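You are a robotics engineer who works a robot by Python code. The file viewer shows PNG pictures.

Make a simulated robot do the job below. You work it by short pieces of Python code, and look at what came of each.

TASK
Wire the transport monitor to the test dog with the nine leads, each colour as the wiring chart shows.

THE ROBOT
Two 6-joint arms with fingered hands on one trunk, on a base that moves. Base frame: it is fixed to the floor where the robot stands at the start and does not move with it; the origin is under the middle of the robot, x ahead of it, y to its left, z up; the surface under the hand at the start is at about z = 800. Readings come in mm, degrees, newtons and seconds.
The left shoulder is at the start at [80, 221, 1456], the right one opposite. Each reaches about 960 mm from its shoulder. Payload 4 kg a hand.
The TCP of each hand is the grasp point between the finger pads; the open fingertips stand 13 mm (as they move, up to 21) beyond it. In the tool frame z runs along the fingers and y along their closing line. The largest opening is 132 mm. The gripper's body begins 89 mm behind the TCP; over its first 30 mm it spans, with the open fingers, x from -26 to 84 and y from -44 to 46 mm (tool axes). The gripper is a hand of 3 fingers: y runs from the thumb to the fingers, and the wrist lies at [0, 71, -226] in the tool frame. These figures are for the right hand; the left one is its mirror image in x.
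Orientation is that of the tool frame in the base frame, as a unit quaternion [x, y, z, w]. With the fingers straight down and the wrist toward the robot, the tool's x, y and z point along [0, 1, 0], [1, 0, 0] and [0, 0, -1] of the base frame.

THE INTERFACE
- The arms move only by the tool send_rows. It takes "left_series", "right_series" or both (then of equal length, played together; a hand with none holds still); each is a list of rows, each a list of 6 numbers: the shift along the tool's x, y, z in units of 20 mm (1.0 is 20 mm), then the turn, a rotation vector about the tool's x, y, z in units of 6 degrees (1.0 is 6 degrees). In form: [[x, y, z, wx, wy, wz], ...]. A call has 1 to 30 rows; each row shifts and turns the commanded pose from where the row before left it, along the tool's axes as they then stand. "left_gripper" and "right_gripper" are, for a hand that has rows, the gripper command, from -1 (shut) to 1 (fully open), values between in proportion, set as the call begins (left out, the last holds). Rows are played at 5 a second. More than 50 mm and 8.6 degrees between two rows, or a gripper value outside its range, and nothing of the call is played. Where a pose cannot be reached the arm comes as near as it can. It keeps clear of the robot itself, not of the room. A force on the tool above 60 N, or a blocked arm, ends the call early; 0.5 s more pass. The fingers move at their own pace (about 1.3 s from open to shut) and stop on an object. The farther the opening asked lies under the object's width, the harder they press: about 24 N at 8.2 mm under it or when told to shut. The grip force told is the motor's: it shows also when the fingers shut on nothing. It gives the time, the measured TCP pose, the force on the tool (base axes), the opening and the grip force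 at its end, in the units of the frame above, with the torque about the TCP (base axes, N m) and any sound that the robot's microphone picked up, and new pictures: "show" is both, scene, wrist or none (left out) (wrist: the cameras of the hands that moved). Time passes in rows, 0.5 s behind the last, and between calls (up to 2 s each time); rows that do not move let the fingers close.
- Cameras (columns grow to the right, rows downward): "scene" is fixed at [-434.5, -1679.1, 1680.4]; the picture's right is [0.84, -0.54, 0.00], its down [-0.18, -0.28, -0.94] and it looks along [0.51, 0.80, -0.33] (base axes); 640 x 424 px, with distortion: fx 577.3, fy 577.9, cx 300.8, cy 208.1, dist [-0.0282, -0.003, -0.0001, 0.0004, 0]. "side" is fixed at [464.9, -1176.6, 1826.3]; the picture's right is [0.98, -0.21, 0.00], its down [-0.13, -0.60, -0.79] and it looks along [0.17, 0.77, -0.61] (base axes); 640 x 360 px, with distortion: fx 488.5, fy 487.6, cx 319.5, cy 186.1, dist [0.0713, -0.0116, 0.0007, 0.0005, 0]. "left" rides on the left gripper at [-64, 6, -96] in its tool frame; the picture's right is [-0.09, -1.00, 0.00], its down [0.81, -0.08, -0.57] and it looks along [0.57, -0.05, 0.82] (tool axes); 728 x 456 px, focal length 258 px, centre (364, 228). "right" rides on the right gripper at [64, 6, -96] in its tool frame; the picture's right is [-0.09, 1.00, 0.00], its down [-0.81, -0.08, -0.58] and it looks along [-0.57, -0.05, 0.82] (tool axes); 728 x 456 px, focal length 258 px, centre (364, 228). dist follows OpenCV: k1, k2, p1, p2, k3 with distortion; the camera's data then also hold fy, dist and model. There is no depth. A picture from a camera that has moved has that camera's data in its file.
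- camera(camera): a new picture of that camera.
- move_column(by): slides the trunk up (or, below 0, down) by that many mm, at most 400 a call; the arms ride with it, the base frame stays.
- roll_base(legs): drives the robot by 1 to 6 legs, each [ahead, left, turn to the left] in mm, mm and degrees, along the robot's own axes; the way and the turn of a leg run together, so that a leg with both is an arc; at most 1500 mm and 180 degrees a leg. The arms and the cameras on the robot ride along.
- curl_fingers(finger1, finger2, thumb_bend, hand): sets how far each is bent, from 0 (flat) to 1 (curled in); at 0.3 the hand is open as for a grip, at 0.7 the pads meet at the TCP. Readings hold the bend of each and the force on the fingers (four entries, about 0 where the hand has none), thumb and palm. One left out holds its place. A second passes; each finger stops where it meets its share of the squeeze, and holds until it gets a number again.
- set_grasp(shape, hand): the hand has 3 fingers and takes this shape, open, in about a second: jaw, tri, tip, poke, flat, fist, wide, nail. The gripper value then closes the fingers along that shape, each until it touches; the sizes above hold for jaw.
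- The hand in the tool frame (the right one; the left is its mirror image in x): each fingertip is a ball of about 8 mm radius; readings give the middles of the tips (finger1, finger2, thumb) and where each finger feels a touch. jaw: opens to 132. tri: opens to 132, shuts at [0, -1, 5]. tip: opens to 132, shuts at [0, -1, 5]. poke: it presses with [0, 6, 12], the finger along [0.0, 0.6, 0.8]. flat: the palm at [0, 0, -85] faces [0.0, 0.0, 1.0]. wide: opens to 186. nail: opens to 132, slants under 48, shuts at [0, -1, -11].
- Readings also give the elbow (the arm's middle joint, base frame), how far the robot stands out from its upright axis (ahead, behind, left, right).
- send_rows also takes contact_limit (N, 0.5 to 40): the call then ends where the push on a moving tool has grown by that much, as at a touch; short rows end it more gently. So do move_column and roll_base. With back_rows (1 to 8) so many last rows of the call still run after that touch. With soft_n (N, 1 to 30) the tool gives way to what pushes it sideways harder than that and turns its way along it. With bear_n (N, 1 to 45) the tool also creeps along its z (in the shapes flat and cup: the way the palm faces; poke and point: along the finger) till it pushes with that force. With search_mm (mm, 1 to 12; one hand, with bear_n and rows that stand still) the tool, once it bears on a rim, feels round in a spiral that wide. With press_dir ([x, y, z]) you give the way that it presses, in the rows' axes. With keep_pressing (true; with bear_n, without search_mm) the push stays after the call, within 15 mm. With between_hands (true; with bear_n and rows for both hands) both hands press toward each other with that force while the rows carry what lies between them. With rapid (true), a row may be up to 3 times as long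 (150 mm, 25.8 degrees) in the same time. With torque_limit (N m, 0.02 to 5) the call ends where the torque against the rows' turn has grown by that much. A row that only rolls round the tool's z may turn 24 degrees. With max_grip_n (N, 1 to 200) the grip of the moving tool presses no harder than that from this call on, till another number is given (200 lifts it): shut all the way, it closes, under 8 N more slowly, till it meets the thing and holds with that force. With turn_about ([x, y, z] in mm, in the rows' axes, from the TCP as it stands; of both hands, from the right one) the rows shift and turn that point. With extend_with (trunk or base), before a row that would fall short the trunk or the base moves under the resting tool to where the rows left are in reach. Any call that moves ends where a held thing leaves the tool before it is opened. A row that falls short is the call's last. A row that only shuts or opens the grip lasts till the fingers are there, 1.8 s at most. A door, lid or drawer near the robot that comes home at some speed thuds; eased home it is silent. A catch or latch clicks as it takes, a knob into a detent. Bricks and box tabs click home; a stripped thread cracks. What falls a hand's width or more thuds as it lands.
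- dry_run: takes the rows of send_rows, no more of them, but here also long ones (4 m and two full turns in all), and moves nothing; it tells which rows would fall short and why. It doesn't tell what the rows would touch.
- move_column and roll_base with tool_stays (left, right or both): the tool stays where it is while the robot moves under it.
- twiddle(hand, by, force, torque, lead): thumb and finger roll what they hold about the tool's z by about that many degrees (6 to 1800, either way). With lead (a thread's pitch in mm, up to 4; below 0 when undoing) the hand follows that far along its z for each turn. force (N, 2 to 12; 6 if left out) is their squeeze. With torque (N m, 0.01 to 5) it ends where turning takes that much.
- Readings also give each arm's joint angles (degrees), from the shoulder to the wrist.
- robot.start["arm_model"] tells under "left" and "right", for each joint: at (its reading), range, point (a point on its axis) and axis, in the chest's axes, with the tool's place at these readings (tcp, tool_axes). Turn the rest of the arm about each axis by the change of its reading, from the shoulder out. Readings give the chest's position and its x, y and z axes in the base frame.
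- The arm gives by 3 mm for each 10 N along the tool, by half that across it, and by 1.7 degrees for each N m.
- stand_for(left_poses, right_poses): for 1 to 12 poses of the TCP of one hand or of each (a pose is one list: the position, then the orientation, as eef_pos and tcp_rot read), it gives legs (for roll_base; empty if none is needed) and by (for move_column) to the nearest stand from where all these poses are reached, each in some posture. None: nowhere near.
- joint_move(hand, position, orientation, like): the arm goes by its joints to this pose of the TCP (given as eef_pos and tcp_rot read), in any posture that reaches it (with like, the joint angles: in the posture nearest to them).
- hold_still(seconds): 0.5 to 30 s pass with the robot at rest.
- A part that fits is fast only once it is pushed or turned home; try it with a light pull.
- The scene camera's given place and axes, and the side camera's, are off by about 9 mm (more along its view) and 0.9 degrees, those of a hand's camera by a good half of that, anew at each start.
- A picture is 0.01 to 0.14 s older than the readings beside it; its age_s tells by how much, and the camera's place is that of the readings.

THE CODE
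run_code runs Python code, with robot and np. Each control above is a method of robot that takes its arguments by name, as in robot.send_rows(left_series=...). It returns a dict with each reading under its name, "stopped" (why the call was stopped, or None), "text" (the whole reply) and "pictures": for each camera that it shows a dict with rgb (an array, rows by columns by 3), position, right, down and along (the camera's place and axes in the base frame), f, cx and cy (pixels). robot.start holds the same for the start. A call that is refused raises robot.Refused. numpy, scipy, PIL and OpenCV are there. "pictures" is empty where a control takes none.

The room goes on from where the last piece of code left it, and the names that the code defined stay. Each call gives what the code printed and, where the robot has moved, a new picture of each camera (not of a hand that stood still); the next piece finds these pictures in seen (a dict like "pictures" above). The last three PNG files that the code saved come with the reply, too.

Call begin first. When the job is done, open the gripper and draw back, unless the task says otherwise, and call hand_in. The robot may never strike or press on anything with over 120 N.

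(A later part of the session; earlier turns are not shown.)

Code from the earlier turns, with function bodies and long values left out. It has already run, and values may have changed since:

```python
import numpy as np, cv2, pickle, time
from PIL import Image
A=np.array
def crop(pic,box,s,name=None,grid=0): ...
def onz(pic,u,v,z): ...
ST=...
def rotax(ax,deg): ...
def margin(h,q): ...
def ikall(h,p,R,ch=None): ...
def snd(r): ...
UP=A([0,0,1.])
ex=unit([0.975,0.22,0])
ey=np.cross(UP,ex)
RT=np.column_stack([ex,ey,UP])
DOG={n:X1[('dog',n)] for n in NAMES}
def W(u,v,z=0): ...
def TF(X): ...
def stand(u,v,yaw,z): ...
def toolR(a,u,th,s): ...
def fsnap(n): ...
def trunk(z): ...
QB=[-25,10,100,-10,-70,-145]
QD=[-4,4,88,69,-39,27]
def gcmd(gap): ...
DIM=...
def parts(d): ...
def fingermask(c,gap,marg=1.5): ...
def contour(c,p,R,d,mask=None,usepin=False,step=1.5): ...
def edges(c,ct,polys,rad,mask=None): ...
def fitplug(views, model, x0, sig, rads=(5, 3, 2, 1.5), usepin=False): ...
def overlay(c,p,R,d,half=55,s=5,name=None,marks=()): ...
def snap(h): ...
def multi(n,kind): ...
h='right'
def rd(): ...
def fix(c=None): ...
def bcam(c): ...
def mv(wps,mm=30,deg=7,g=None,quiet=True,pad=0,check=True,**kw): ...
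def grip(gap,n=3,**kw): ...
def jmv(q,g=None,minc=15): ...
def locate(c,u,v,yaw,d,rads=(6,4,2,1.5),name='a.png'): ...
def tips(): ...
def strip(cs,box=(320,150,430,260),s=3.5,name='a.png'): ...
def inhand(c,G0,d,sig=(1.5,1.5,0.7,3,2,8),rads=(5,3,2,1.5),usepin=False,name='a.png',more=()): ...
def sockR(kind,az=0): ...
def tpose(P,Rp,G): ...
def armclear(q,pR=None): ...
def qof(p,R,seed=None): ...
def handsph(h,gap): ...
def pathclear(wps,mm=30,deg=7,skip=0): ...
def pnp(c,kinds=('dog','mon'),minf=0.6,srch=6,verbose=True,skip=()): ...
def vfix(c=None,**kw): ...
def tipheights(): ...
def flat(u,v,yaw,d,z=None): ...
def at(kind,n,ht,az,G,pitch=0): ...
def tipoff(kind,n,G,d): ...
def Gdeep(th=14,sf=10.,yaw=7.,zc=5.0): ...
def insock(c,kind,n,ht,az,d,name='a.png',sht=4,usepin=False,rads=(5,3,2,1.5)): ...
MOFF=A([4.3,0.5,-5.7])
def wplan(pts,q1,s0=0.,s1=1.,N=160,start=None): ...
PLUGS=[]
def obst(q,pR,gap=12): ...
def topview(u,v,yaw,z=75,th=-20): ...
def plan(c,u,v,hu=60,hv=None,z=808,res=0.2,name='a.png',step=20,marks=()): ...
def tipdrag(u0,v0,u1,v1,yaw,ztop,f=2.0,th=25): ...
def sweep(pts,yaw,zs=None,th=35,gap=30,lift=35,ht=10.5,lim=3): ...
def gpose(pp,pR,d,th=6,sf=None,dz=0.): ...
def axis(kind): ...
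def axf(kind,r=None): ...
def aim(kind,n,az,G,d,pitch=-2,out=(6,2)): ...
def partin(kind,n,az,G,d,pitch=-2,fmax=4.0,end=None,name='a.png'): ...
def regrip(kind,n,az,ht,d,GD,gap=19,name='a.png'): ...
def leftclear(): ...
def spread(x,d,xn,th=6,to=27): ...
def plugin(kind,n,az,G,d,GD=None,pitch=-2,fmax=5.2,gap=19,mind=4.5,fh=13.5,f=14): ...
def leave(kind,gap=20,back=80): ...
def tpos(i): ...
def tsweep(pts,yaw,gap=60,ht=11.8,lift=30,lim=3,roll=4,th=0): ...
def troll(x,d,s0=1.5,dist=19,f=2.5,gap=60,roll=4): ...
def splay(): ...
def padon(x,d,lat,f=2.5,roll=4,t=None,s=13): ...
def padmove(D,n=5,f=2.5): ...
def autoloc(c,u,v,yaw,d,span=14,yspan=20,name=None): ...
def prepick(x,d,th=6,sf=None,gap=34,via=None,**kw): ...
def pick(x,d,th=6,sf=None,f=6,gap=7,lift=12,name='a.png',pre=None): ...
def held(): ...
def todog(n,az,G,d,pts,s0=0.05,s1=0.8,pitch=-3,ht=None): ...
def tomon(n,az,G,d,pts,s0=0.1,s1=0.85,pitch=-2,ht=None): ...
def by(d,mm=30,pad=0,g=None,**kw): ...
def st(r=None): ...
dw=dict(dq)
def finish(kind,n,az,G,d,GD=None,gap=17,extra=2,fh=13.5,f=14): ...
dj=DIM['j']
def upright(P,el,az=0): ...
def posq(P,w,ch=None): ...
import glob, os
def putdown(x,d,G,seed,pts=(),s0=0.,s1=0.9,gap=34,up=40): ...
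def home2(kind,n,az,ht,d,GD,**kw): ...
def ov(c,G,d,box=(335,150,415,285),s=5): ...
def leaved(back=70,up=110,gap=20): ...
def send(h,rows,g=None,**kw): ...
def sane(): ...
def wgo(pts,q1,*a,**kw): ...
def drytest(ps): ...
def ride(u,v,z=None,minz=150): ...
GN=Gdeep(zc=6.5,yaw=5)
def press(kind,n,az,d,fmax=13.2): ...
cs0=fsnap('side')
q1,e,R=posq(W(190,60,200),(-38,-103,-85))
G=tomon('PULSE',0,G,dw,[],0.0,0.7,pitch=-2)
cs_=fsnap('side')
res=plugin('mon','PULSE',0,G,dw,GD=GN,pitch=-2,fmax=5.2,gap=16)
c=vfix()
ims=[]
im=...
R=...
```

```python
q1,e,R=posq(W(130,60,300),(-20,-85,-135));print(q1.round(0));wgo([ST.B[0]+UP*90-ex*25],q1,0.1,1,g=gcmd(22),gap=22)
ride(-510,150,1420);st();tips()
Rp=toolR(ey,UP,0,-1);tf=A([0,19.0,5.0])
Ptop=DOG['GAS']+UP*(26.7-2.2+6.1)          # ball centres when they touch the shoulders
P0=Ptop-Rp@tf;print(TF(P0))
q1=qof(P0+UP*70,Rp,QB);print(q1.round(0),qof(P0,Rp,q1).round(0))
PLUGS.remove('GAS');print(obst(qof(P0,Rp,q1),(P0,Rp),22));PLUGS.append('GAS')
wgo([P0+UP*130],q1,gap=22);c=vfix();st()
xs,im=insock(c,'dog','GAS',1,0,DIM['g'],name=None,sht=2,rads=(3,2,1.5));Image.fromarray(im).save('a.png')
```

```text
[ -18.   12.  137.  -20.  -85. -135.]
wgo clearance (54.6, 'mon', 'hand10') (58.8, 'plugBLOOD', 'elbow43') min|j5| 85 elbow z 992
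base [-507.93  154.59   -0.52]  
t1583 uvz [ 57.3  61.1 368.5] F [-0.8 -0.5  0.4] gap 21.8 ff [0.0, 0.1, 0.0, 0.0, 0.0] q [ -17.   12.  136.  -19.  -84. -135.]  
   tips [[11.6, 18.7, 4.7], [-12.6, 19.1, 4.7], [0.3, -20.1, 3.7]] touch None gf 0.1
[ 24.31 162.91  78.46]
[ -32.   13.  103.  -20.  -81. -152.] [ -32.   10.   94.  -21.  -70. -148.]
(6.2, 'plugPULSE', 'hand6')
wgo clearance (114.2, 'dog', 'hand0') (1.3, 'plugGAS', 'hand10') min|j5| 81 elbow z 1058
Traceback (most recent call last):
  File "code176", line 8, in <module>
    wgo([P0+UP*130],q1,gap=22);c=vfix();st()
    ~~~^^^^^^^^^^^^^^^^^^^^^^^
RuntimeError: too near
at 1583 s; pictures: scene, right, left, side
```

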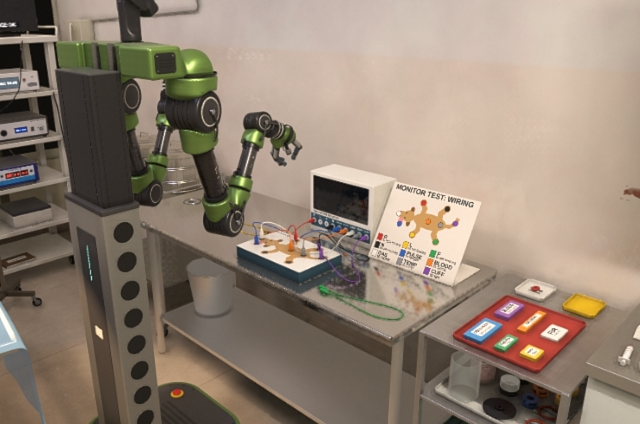

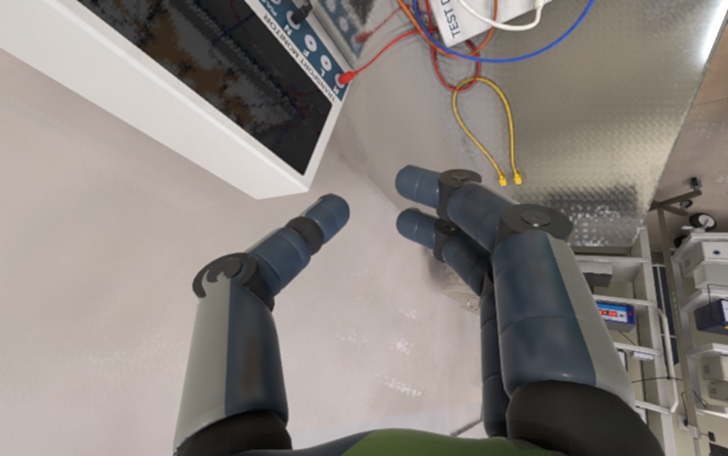

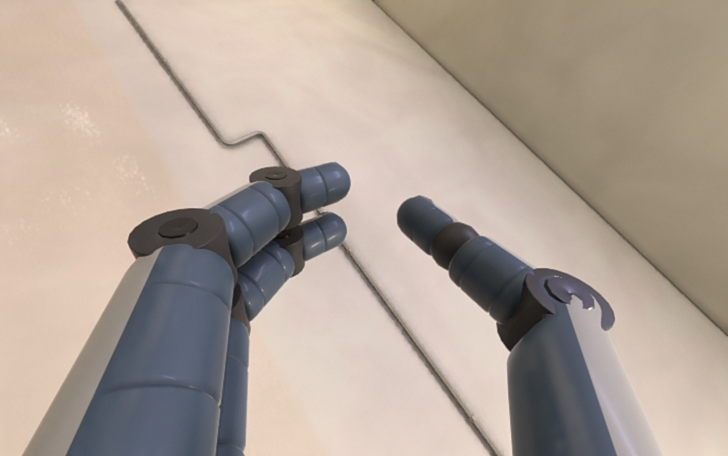

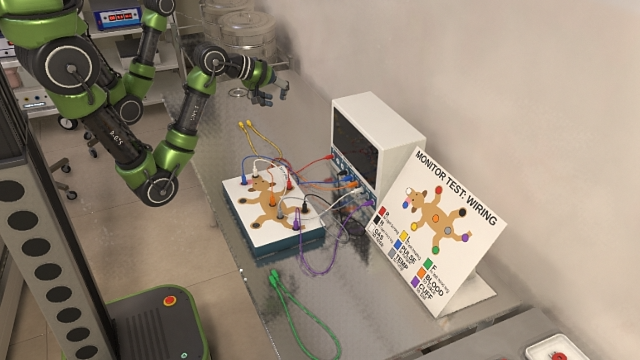

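```python
q1=qof(P0+UP*80,Rp,QB);wgo([P0+UP*130],q1,gap=22);c=vfix();st()
xs,im=insock(c,'dog','GAS',1,0,DIM['g'],name=None,sht=2,rads=(3,2,1.5));Image.fromarray(im).save('a.png')
cs_=fsnap('side');crop(cs_,(210,110,330,210),7,name='b.png')
```

```text
wgo clearance (123.3, 'dog', 'hand0') (9.3, 'plugGAS', 'hand10') min|j5| 82 elbow z 1059
pnp ['dPULSE', 'dGAS', 'mR', 'mL'] shift [ 0.6  0.6 -0.2] [ 0.06 -0.06 -0.04] maxres 0.23
t1585 uvz [ 22.4 163.  159.3] F [-0.2  0.1 -0.5] gap 21.8 ff [0.1, 0.0, 0.1, 0.1, 0.0] q [ -32.   13.  104.  -20.  -82. -152.]  
in socket: stands out 1.4 roll,pitch,yaw [-1.03 -0.99 -0.23] fit 0.35
at 1585 s; pictures: scene, right, left, side, a.png, b.png
```

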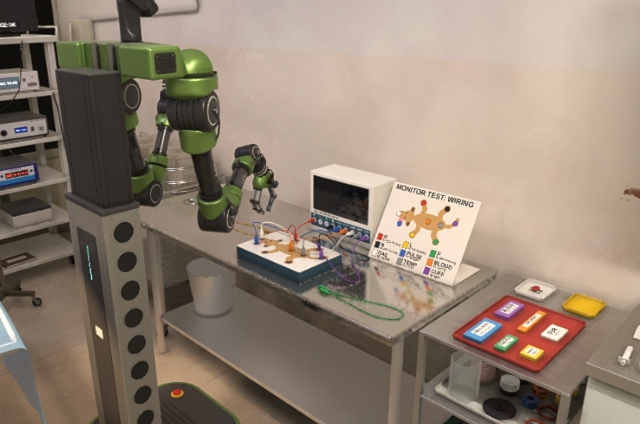

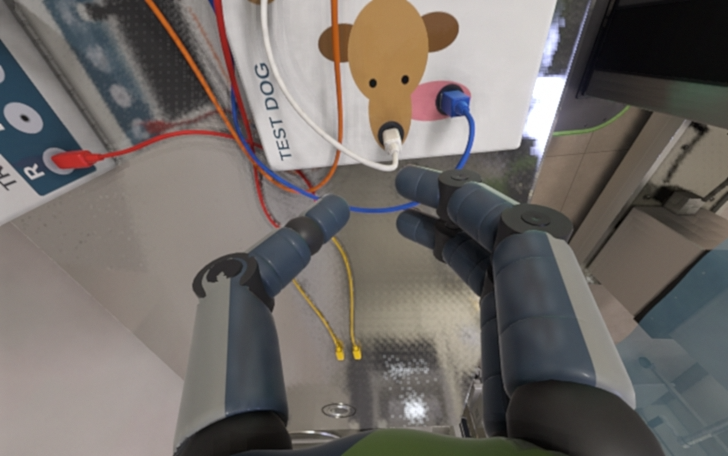

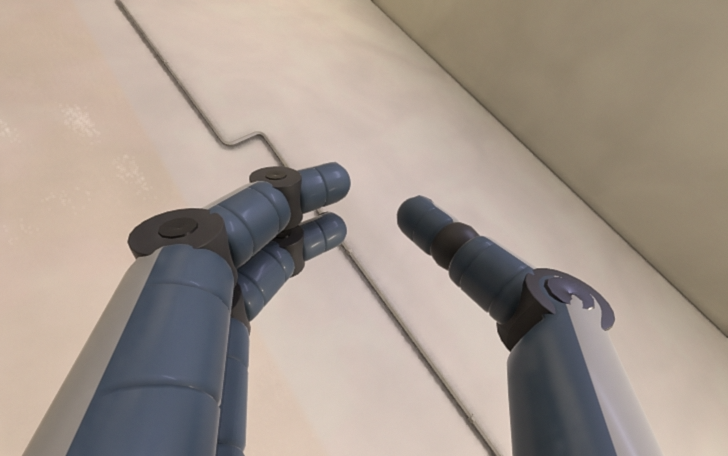

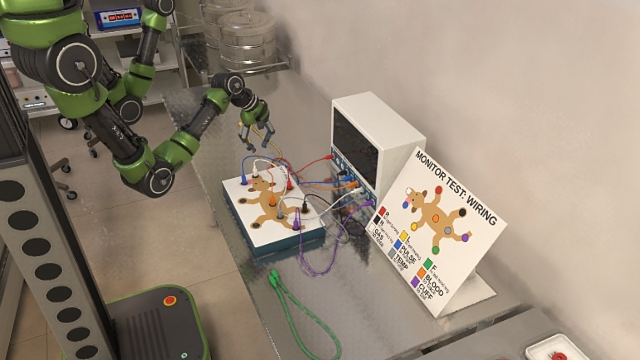

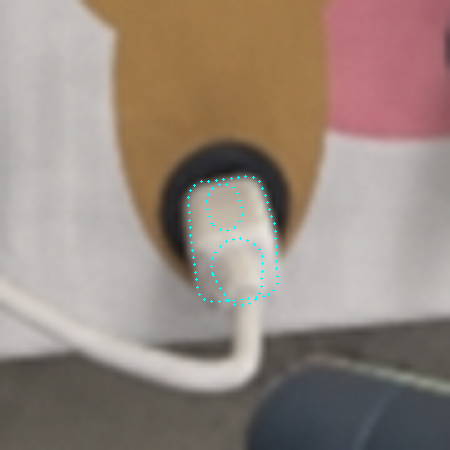

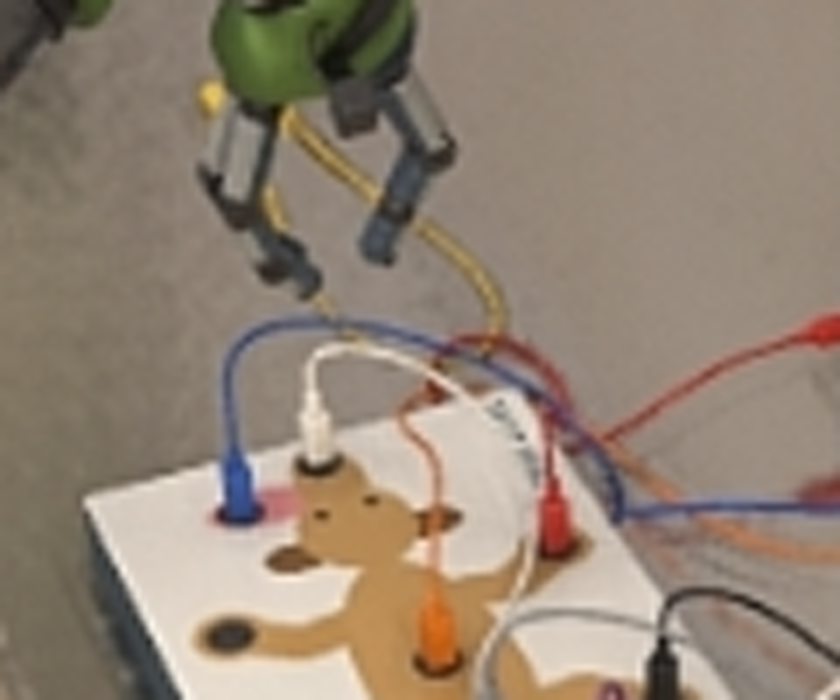

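```python
r=mv((P0+UP*20,Rp),mm=5,contact_limit=2.5,pad=1);c=vfix(verbose=False);cs=[c]
if not r['stopped']:
    r=mv((P0+UP*5,Rp),mm=3,contact_limit=2.5,pad=1);cs.append(vfix(verbose=False))
if not r['stopped']:
    fs=[]
    for k in range(14):
        r=by(-UP*1.0,pad=3);F=A(r['right_mean force'])@RT;fs.append((round(float(TF(rd()[0])[2]),1),F.round(1).tolist(),r['right_finger forces'][:2],snd(r)))
        if F[2]>12.5 or np.hypot(*F[:2])>6:break
    for f_ in fs:print(f_)
    cs.append(snap(h));tips();by(UP*12,mm=4,pad=2);cs.append(vfix(verbose=False))
strip(cs,(340,130,480,270),2.3);st();os.remove('b.png')
```

```text
(84.5, [0.1, 0.3, 0.6], [0.0, 0.2], '')
(84.0, [-0.5, 0.3, 2.7], [1.6, 1.9], '')
(84.3, [-0.1, 0.7, 4.0], [2.5, 2.6], '')
(83.1, [0.1, -0.1, 6.3], [3.1, 5.5], '')
(82.6, [0.1, 1.1, 8.0], [2.6, 6.8], '')
(82.2, [0.1, 0.3, 9.1], [4.9, 6.4], '')
(82.1, [-0.5, 0.1, 10.2], [5.7, 6.1], '')
(81.1, [-0.9, -0.7, 11.8], [6.9, 7.4], '')
(80.9, [-0.9, -1.5, 14.0], [8.7, 7.6], '')
   tips [[11.1, 18.4, 5.3], [-12.1, 18.9, 5.1], [0.3, -20.1, 3.7]] touch [[5.4, 19.4, 9.7], [-7.1, 18.1, 11.0], None] gf 0.1
t1600 uvz [ 23.6 162.2  87.1] F [-0.2 -0.3 -0.2] gap 21.5 ff [0.0, 0.1, 0.1, 0.0, 0.0] q [ -32.   11.   95.  -20.  -71. -148.]
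at 1600 s; pictures: scene, right, side, a.png
```

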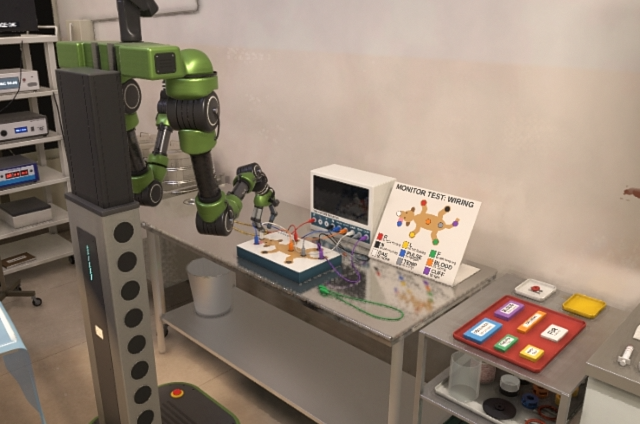

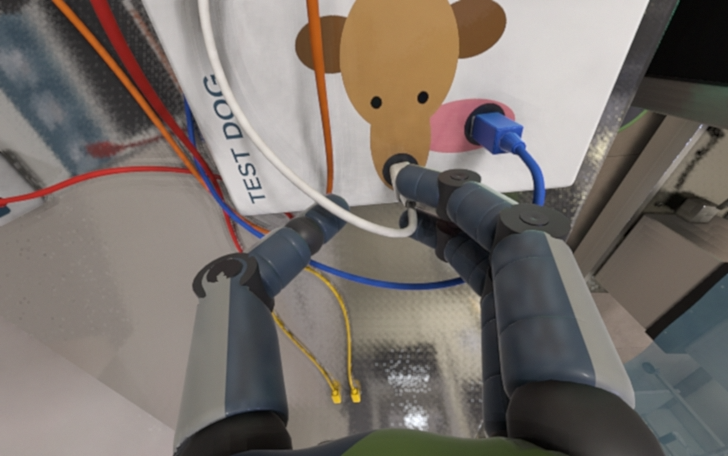

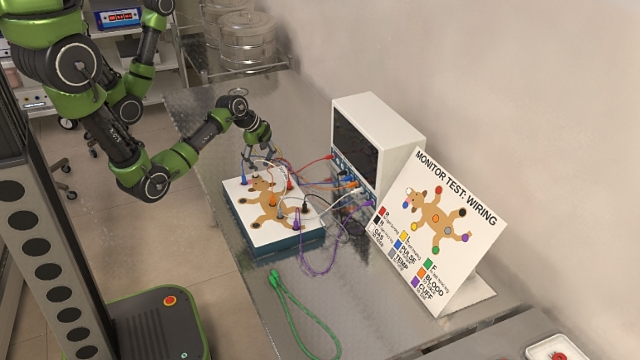

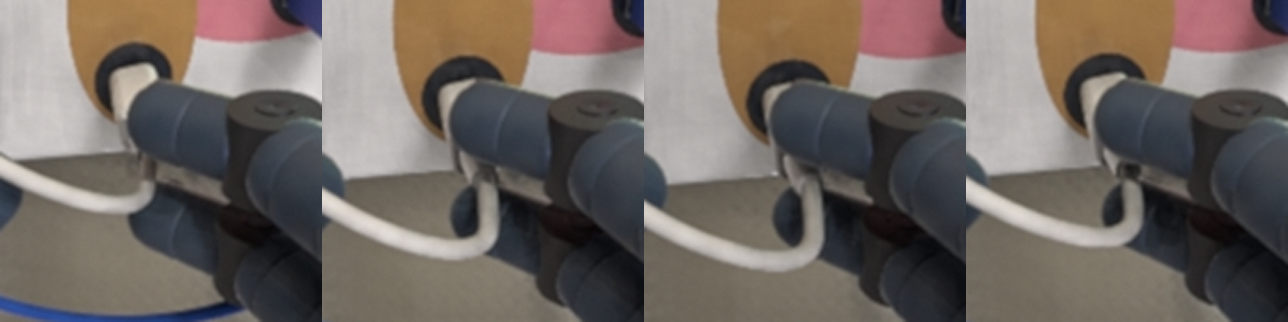

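```python
def probe():
    fs=[]
    for k in range(16):
        r=by(-UP*1.0,pad=3);F=A(r['right_mean force'])@RT;fs.append((round(float(TF(ST.B[0])[2]),1),round(float(TF(rd()[0])[2]),1),round(float(F[2]),1),snd(r)))
        if F[2]>13 or np.hypot(*F[:2])>6:break
    print(fs);tips()
probe();by(UP*14,mm=4,pad=2);st()
```

```text
[(85.5, 86.4, -0.1, ''), (84.5, 86.1, -0.0, ''), (83.5, 84.3, 0.4, ''), (82.5, 83.0, 0.0, ''), (81.5, 83.0, -0.3, ''), (80.5, 81.5, 1.8, ''), (79.5, 81.9, 3.2, ''), (78.5, 81.4, 4.4, ''), (77.5, 81.0, 7.6, ''), (76.5, 80.9, 9.8, ''), (75.5, 80.9, 10.1, ''), (74.5, 80.6, 12.2, ''), (73.5, 80.7, 14.4, '')]
   tips [[11.8, 18.2, 4.6], [-11.0, 17.8, 5.2], [0.3, -20.1, 3.7]] touch [[6.6, 18.6, 9.6], [-7.3, 18.4, 11.1], None] gf 0.1
t1614 uvz [ 23.7 162.2  87.3] F [ 0.1 -0.1 -0. ] gap 21.5 ff [0.0, 0.0, 0.0, 0.0, 0.0] q [ -32.   11.   95.  -20.  -71. -149.]
at 1614 s; pictures: scene, side
```

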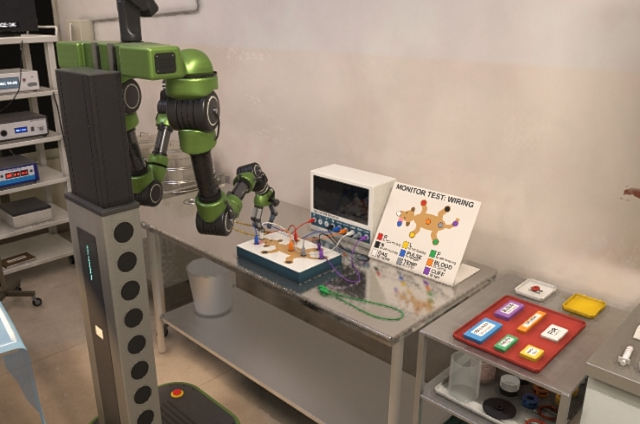

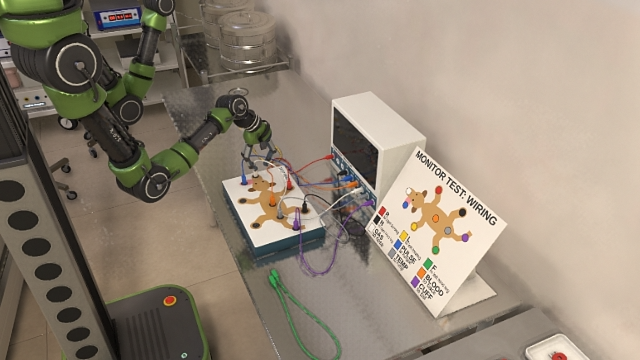

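```python
cs=[]
for k in range(3):
    r=by(UP*24,mm=5,contact_limit=1.8,pad=1);cs.append(snap(h))
    if r['stopped']:break
c=vfix();xs,im=insock(c,'dog','GAS',1,0,DIM['g'],name=None,sht=2,rads=(3,2,1.5));st()
strip(cs,(290,110,480,290),2.2)
```

```text
pnp ['dPULSE', 'dGAS', 'mR', 'mL'] shift [-0.5 -0.2 -0.5] [-0.01  0.01  0.02] maxres 0.25
in socket: stands out -0.2 roll,pitch,yaw [-1.04 -0.25 -1.29] fit 0.34
t1618 uvz [ 24.3 164.3 160.2] F [-0.2  0.9  0. ] gap 21.5 ff [0.1, 0.0, 0.0, 0.1, 0.1] q [ -32.   14.  104.  -19.  -82. -152.]
at 1618 s; pictures: scene, right, side, a.png
```

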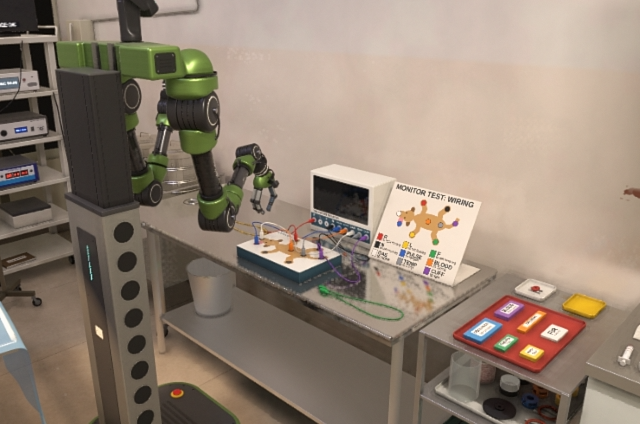

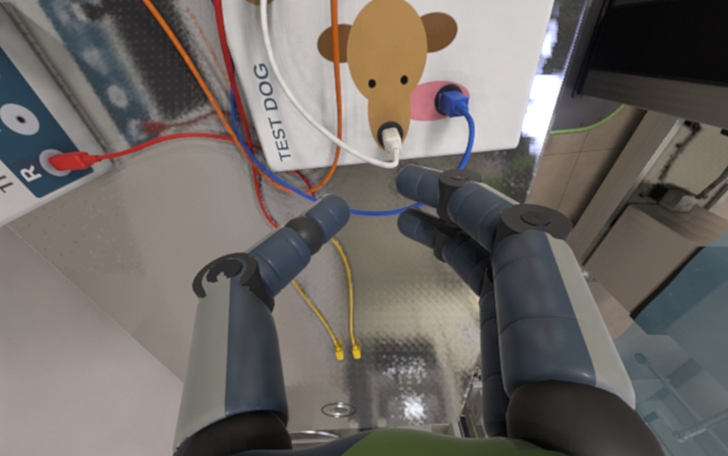

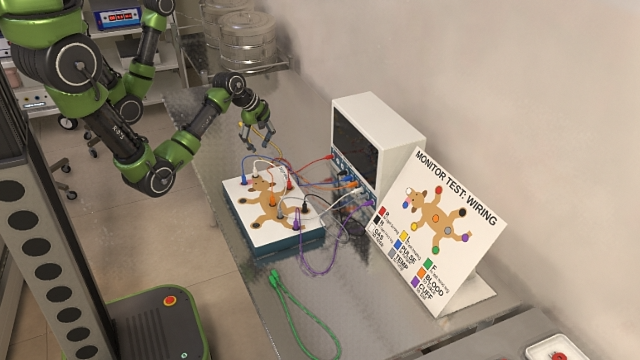

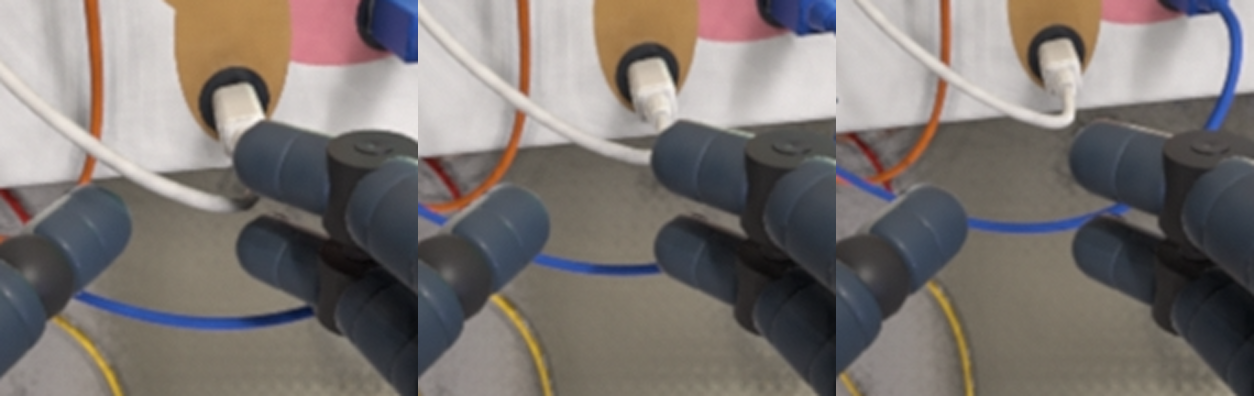

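```python
ST.name='L';ds=DIM['s']
c=fix();a=TF(onz(c,340,357,804));b=TF(onz(c,357,357,804));print(a,b)
by(UP*90,pad=1);ride(-500,490,1380)
q1=qof(*topview(105,545,0,70,-10),QB);print(q1.round(0));wgo([],q1,g=gcmd(34),gap=34)
c=fix();plan(c,100,560,60,name='a.png')
```

```text
[115.69 583.97   4.  ] [ 83.23 587.85   4.  ]
base [-499.48  482.37   -0.62]  
[ -36.   29.   72.  -30.  -72. -147.]
wgo clearance (67.8, 'table', 'hand10') (262.4, 'plugPULSE', 'elbow45') min|j5| 72 elbow z 1043
at 1625 s; pictures: scene, right, left, side, a.png
```

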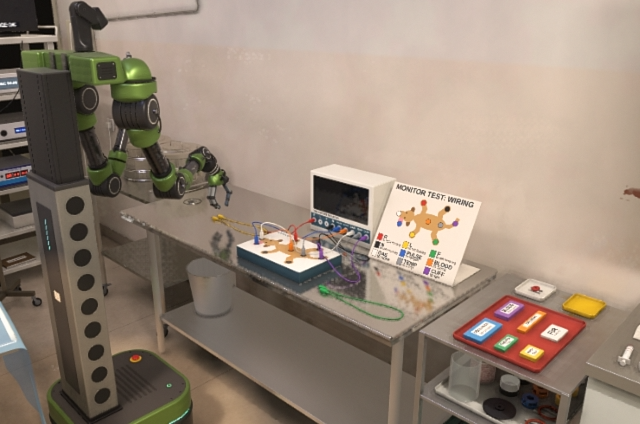

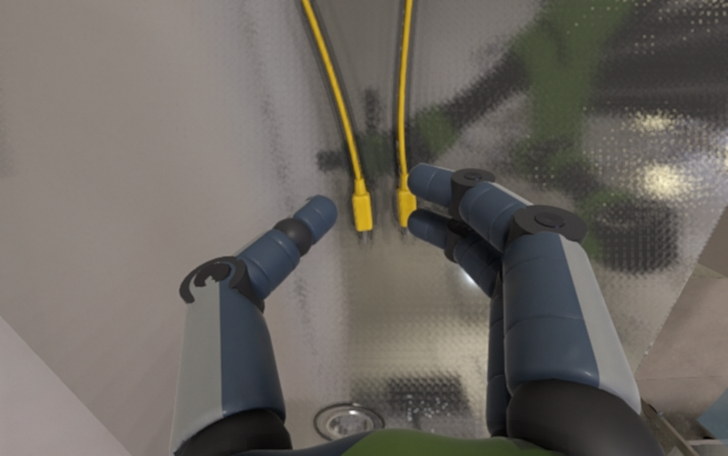

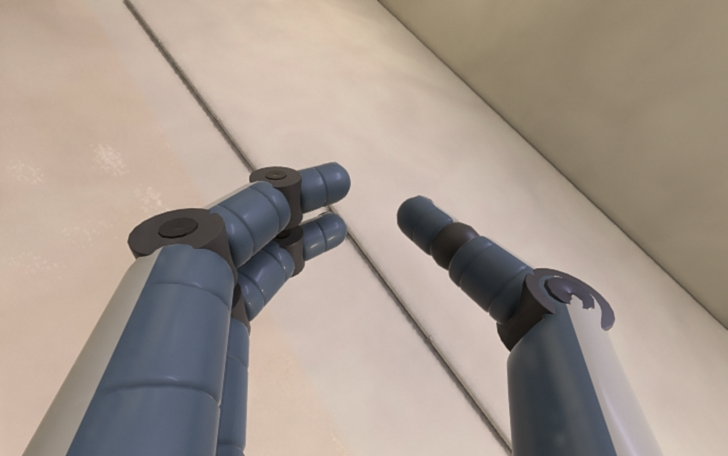

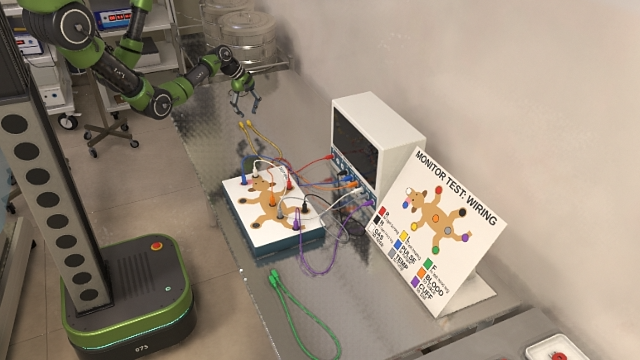

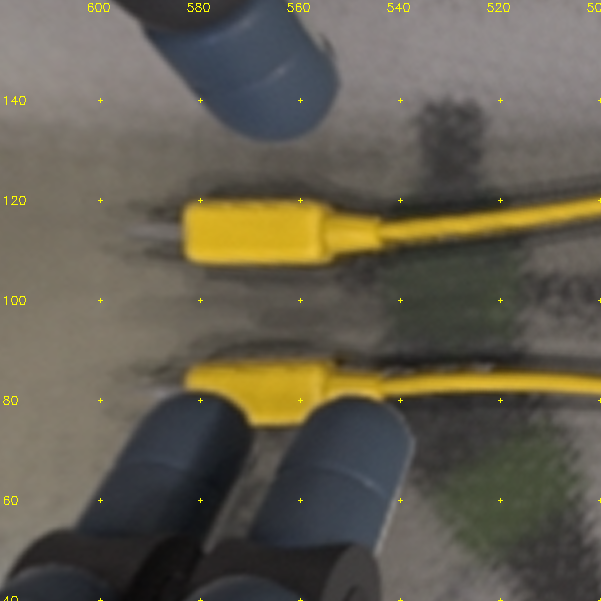

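```python
x,im=prepick((113.5,582,0),ds,name=None,span=6);G=pick(x,ds,pre=im,name='b.png')
q1,e,R=posq(W(70,560,330),(-5,-80,-110));print(q1.round(0),margin(h,q1),(R@G[1][:,0])@RT)
wgo([W(112,610,70),W(100,610,180)],q1,0.2,1.0,mm=15,deg=4);held();st()
cs_=fsnap('side');crop(cs_,(180,20,400,240),3.5,name='a.png')
```

```text
match [  0.83 114.5  584.5    1.  ]
plug [114.72 583.41  -0.48] fit 0.24
t1630 uvz [115.3 570.4  14. ] F [ 0.  -0.3  0.5] gap 19.7 ff [0.0, 0.1, 0.0, 0.1, 0.3] q [ -31.   28.   65.  -17.  -58. -142.] STOP:touch 
touch 0.3 over plan
[0.3, 0.0, 0.0, 0.0, 1.5, 0.0] [None, None, [5.1, -20.3, 14.1]]
in hand dx [ 0.61  0.5   0.01 -0.02 -0.01  0.48] fit 0.24 front [-12.98   0.47  11.02] axis [-0.99  0.01  0.1 ]
t1634 uvz [115.2 568.7  25.5] F [ 0.  -0.2 -0.2] gap 11.5 ff [2.7, 2.4, 0.0, 0.1, 5.0] q [ -31.   27.   67.  -17.  -60. -142.]  
   tips [[12.4, 12.2, 5.5], [-11.8, 12.4, 4.7], [0.7, -14.4, 3.7]] touch [[10.4, 6.2, 5.0], [-11.7, 5.4, 4.3], [0.1, -6.1, 3.5]] gf 6.3
in hand dx [ 0.52 -0.18 -0.09 -2.04 -0.16  0.3 ] fit 0.41 front [-13.5    0.03  11.12] axis [-0.99  0.01  0.1 ]
[ -25.   17.  124.   -5.  -80. -110.] 23.001364923721823 [0.31 0.6  0.74]
wgo clearance (32.3, 'table', 'hand0') (246.2, 'plugPULSE', 'elbow44') min|j5| 60 elbow z 1033
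t1639 uvz [ 69.4 559.6 330.6] F [-0.4  0.2  0.1] gap 10.6 ff [2.0, 2.6, 0.0, 0.1, 4.7] q [ -25.   16.  124.   -5.  -80. -110.]
at 1639 s; pictures: scene, right, side, b.png, a.png
```

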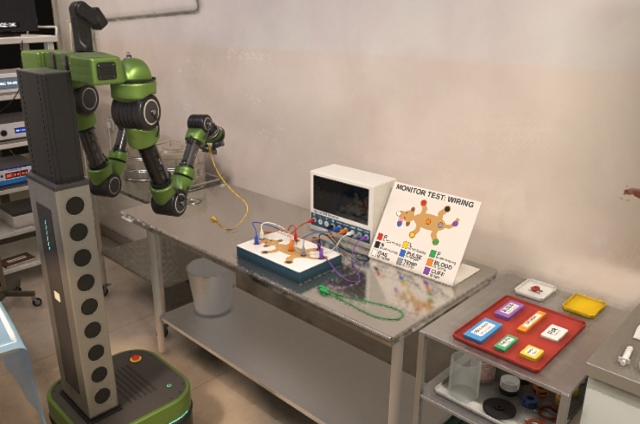

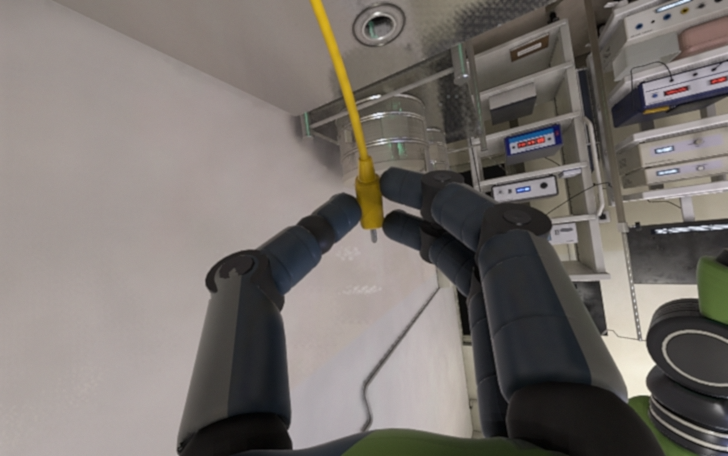

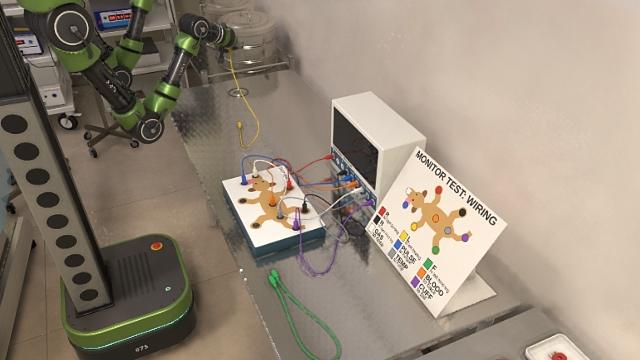

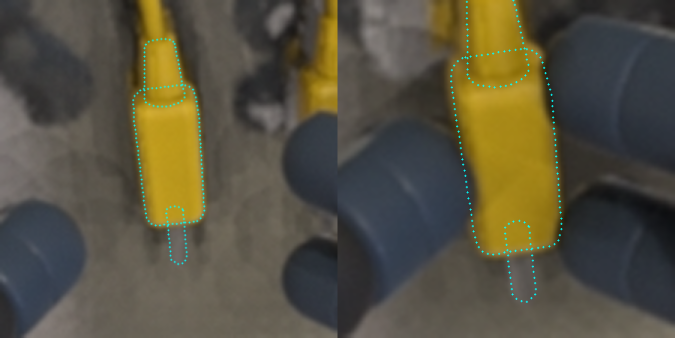

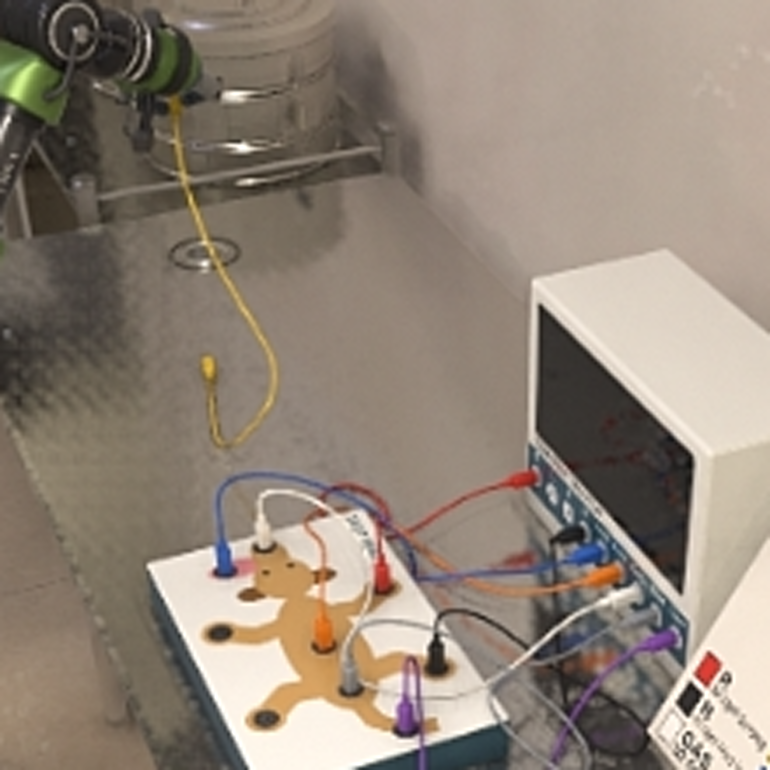

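```python
ride(-616,215,1345);held();st();az=8
def dogcheck(n,az,G,d,pts,s0,s1,back=28):
    p,R=at('dog',n,d['pl']+28,az,G,-3);q1=qof(p,R,QD);print(q1.round(0))
    out=wgo(pts+[p+UP*50],q1,s0,s1,dry=True)
    ps=[(a,b) for a,b,_ in out[5::7]]+[(p,R),at('dog',n,7,az,G,-2),at('dog',n,7,az,Gdeep()),at('dog',n,0,az,Gdeep())]
    pe,Re=ps[-1];ps+=[(pe-Re[:,2]*back,Re)]
    t=drytest(ps);print(t[:400]);return 'every row' in t
ok=dogcheck('L',az,G,ds,[W(-55,130,270)],0.0,0.7);os.remove('a.png');os.remove('b.png')
```

```text
base [-616.42  216.69   -0.72]  
t1644 uvz [-46.3 292.9 294. ] F [ 0.  -0.3  0. ] gap 10.6 ff [2.5, 2.5, 0.0, 0.0, 5.1] q [ -25.   16.  124.   -5.  -80. -110.]  
[  6. -21. 110.  82. -51.  10.]
wgo clearance (68.0, 'dog', 'hand10') (58.9, 'plugPULSE', 'hand20') min|j5| 51 elbow z 969
every row is in reach
right fingertips at the last pose, as now bent (base frame): [[469.0, 21.0, 884.0], [464.0, 16.0, 861.0], [456.0, 42.0, 870.0]]
at 1644 s; pictures: scene, right, left, side
```

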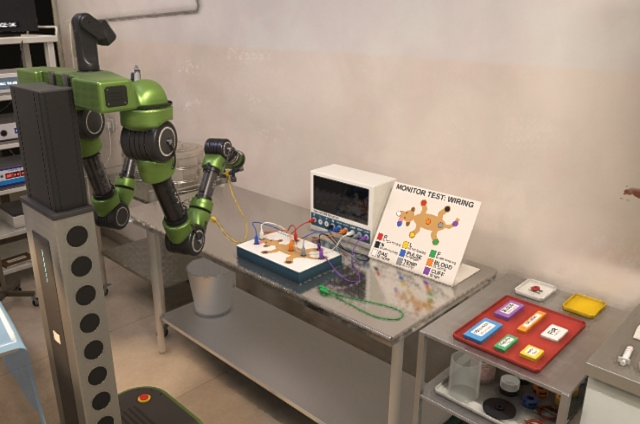

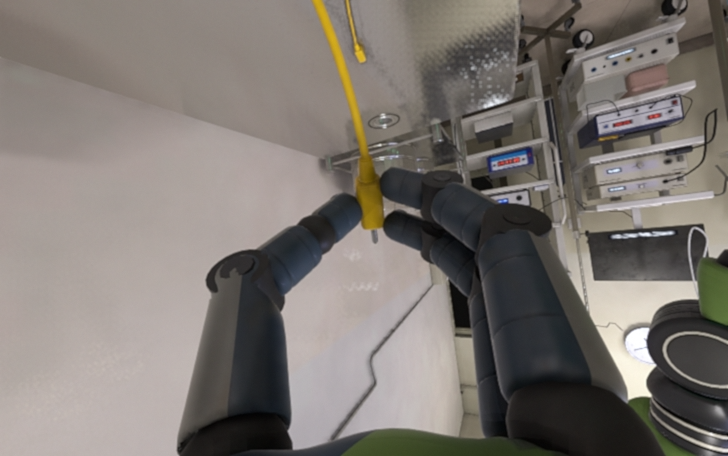

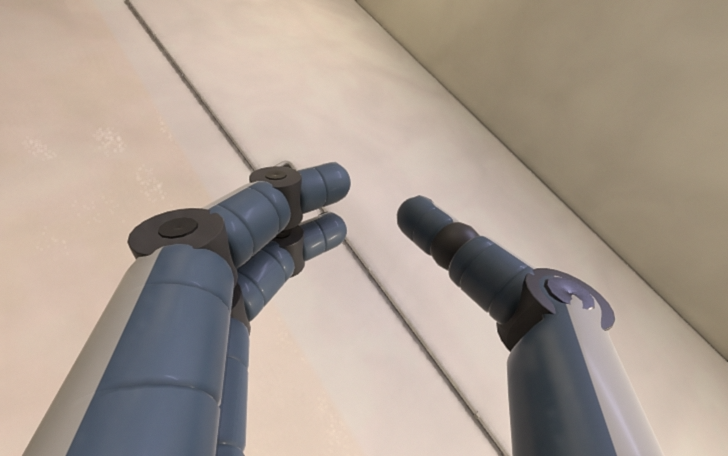

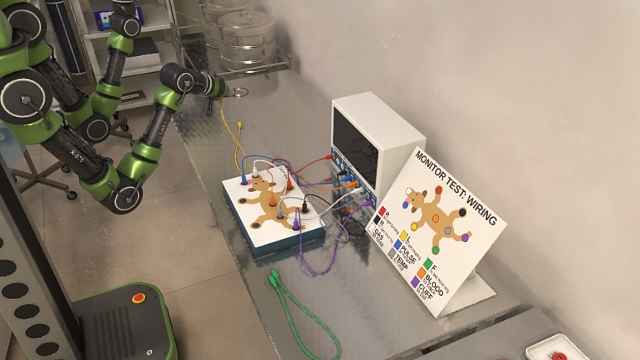

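```python
G=todog('L',az,G,ds,[W(-55,130,270)],0.0,0.7,-3)
cs_=fsnap('side');crop(cs_,(180,80,380,260),4,name='b.png');tips()
```

```text
at depth [  6. -21. 104.  87. -50.   3.] {'tips': (1, 'dog'), 'fing': (2, 'dog'), 'body': (61, 'table'), 'wrist': (93, 'table'), 'fore': (122, 'table'), 'elbow': (330, 'table'), 'upper': (443, 'table')} (64.2, 'plugPULSE', 'hand21')
wgo clearance (68.0, 'dog', 'hand10') (58.9, 'plugPULSE', 'hand20') min|j5| 51 elbow z 969
t1658 uvz [-80.   56.1  99.1] F [ 0.1 -0.2 -0. ] gap 10.4 ff [2.2, 2.5, 0.0, 0.0, 4.7] q [  6. -21. 110.  83. -51.   9.]  
pnp ['dL', 'dF', 'dN', 'dTEMP', 'dCUFF', 'mR', 'mL', 'mF', 'mN', 'mPULSE', 'mBLOOD', 'mGAS', 'mTEMP', 'mCUFF'] shift [-0.2 -0.3 -0.6] [ 0.1   0.03 -0.05] maxres 0.25
in hand dx [-0.29  0.03 -0.32 -0.31  0.33  1.56] fit 0.38 front [-13.15   0.51  11.55] axis [-0.99  0.04  0.11]
   tips [[11.8, 12.3, 5.6], [-11.6, 11.9, 4.9], [0.1, -14.4, 3.6]] touch [[10.4, 4.4, 4.6], [-11.2, 6.7, 5.5], [-0.3, -7.0, 4.1]] gf 5.7
at 1658 s; pictures: scene, right, side, a.png, b.png
```

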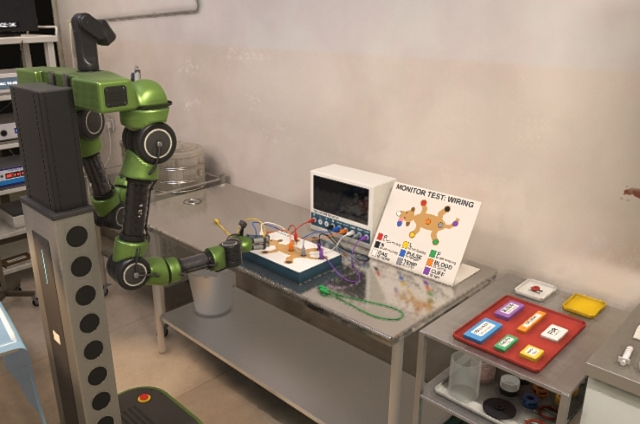

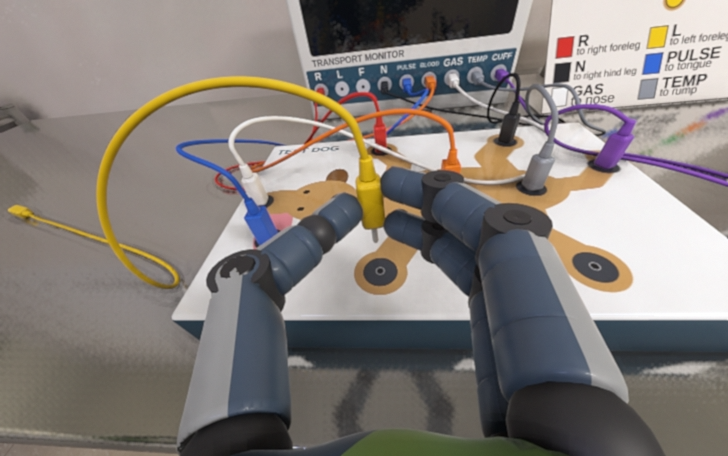

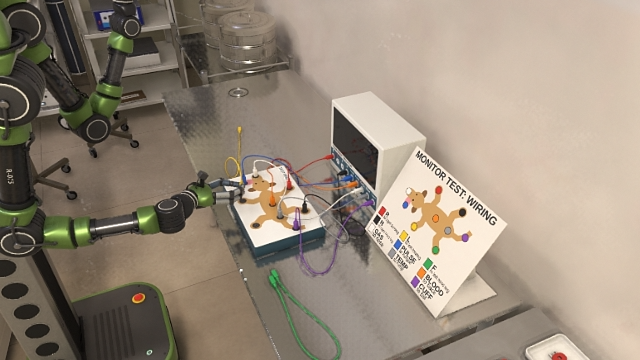

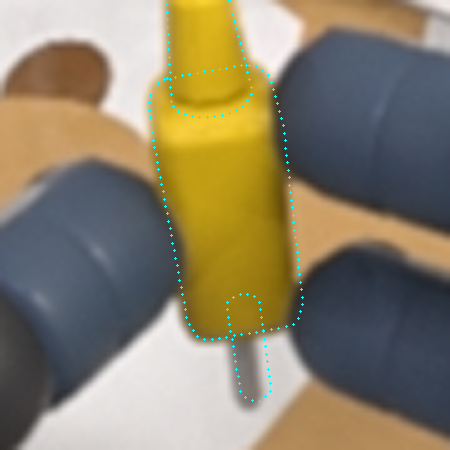

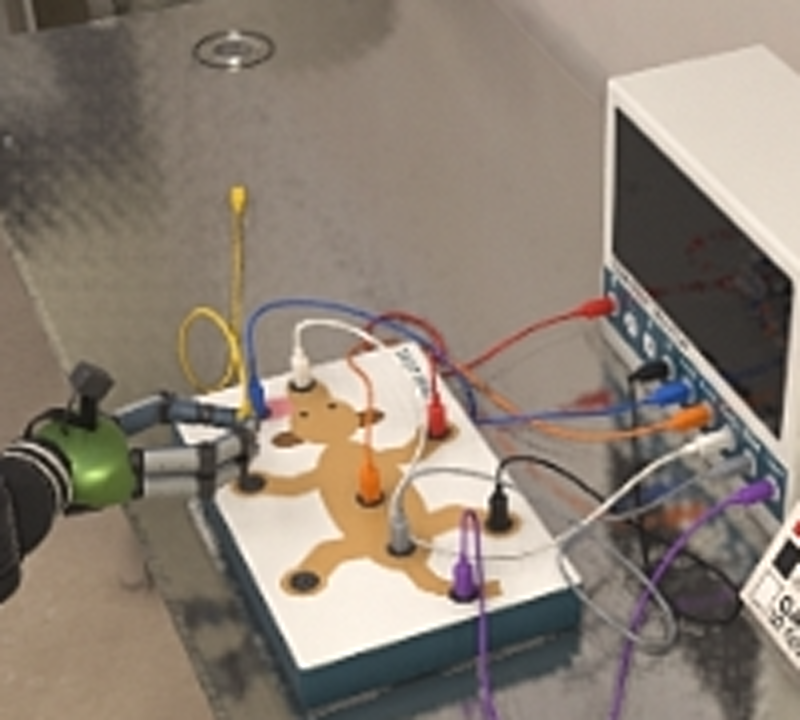

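```python
R_=G[1]@rotax([0,0,1],-1.4);G=(G[0]+A([0,-0.35,-0.5]),R_);print(G[1][:,0])
mv(at('dog','L',ds['pl']+14,az,G,-2),mm=8,pad=3);c1=vfix(verbose=False)
c=aim('dog','L',az,G,ds,-2)
Image.fromarray(np.hstack([ov(c1,G,ds,(335,150,415,270),6),ov(c,G,ds,(335,150,415,270),6)])).save('a.png');os.remove('b.png')
```

```text
[-0.99  0.02  0.11]
tip [-0.2  0.   2.3]
at 1661 s; pictures: scene, right, side, a.png
```

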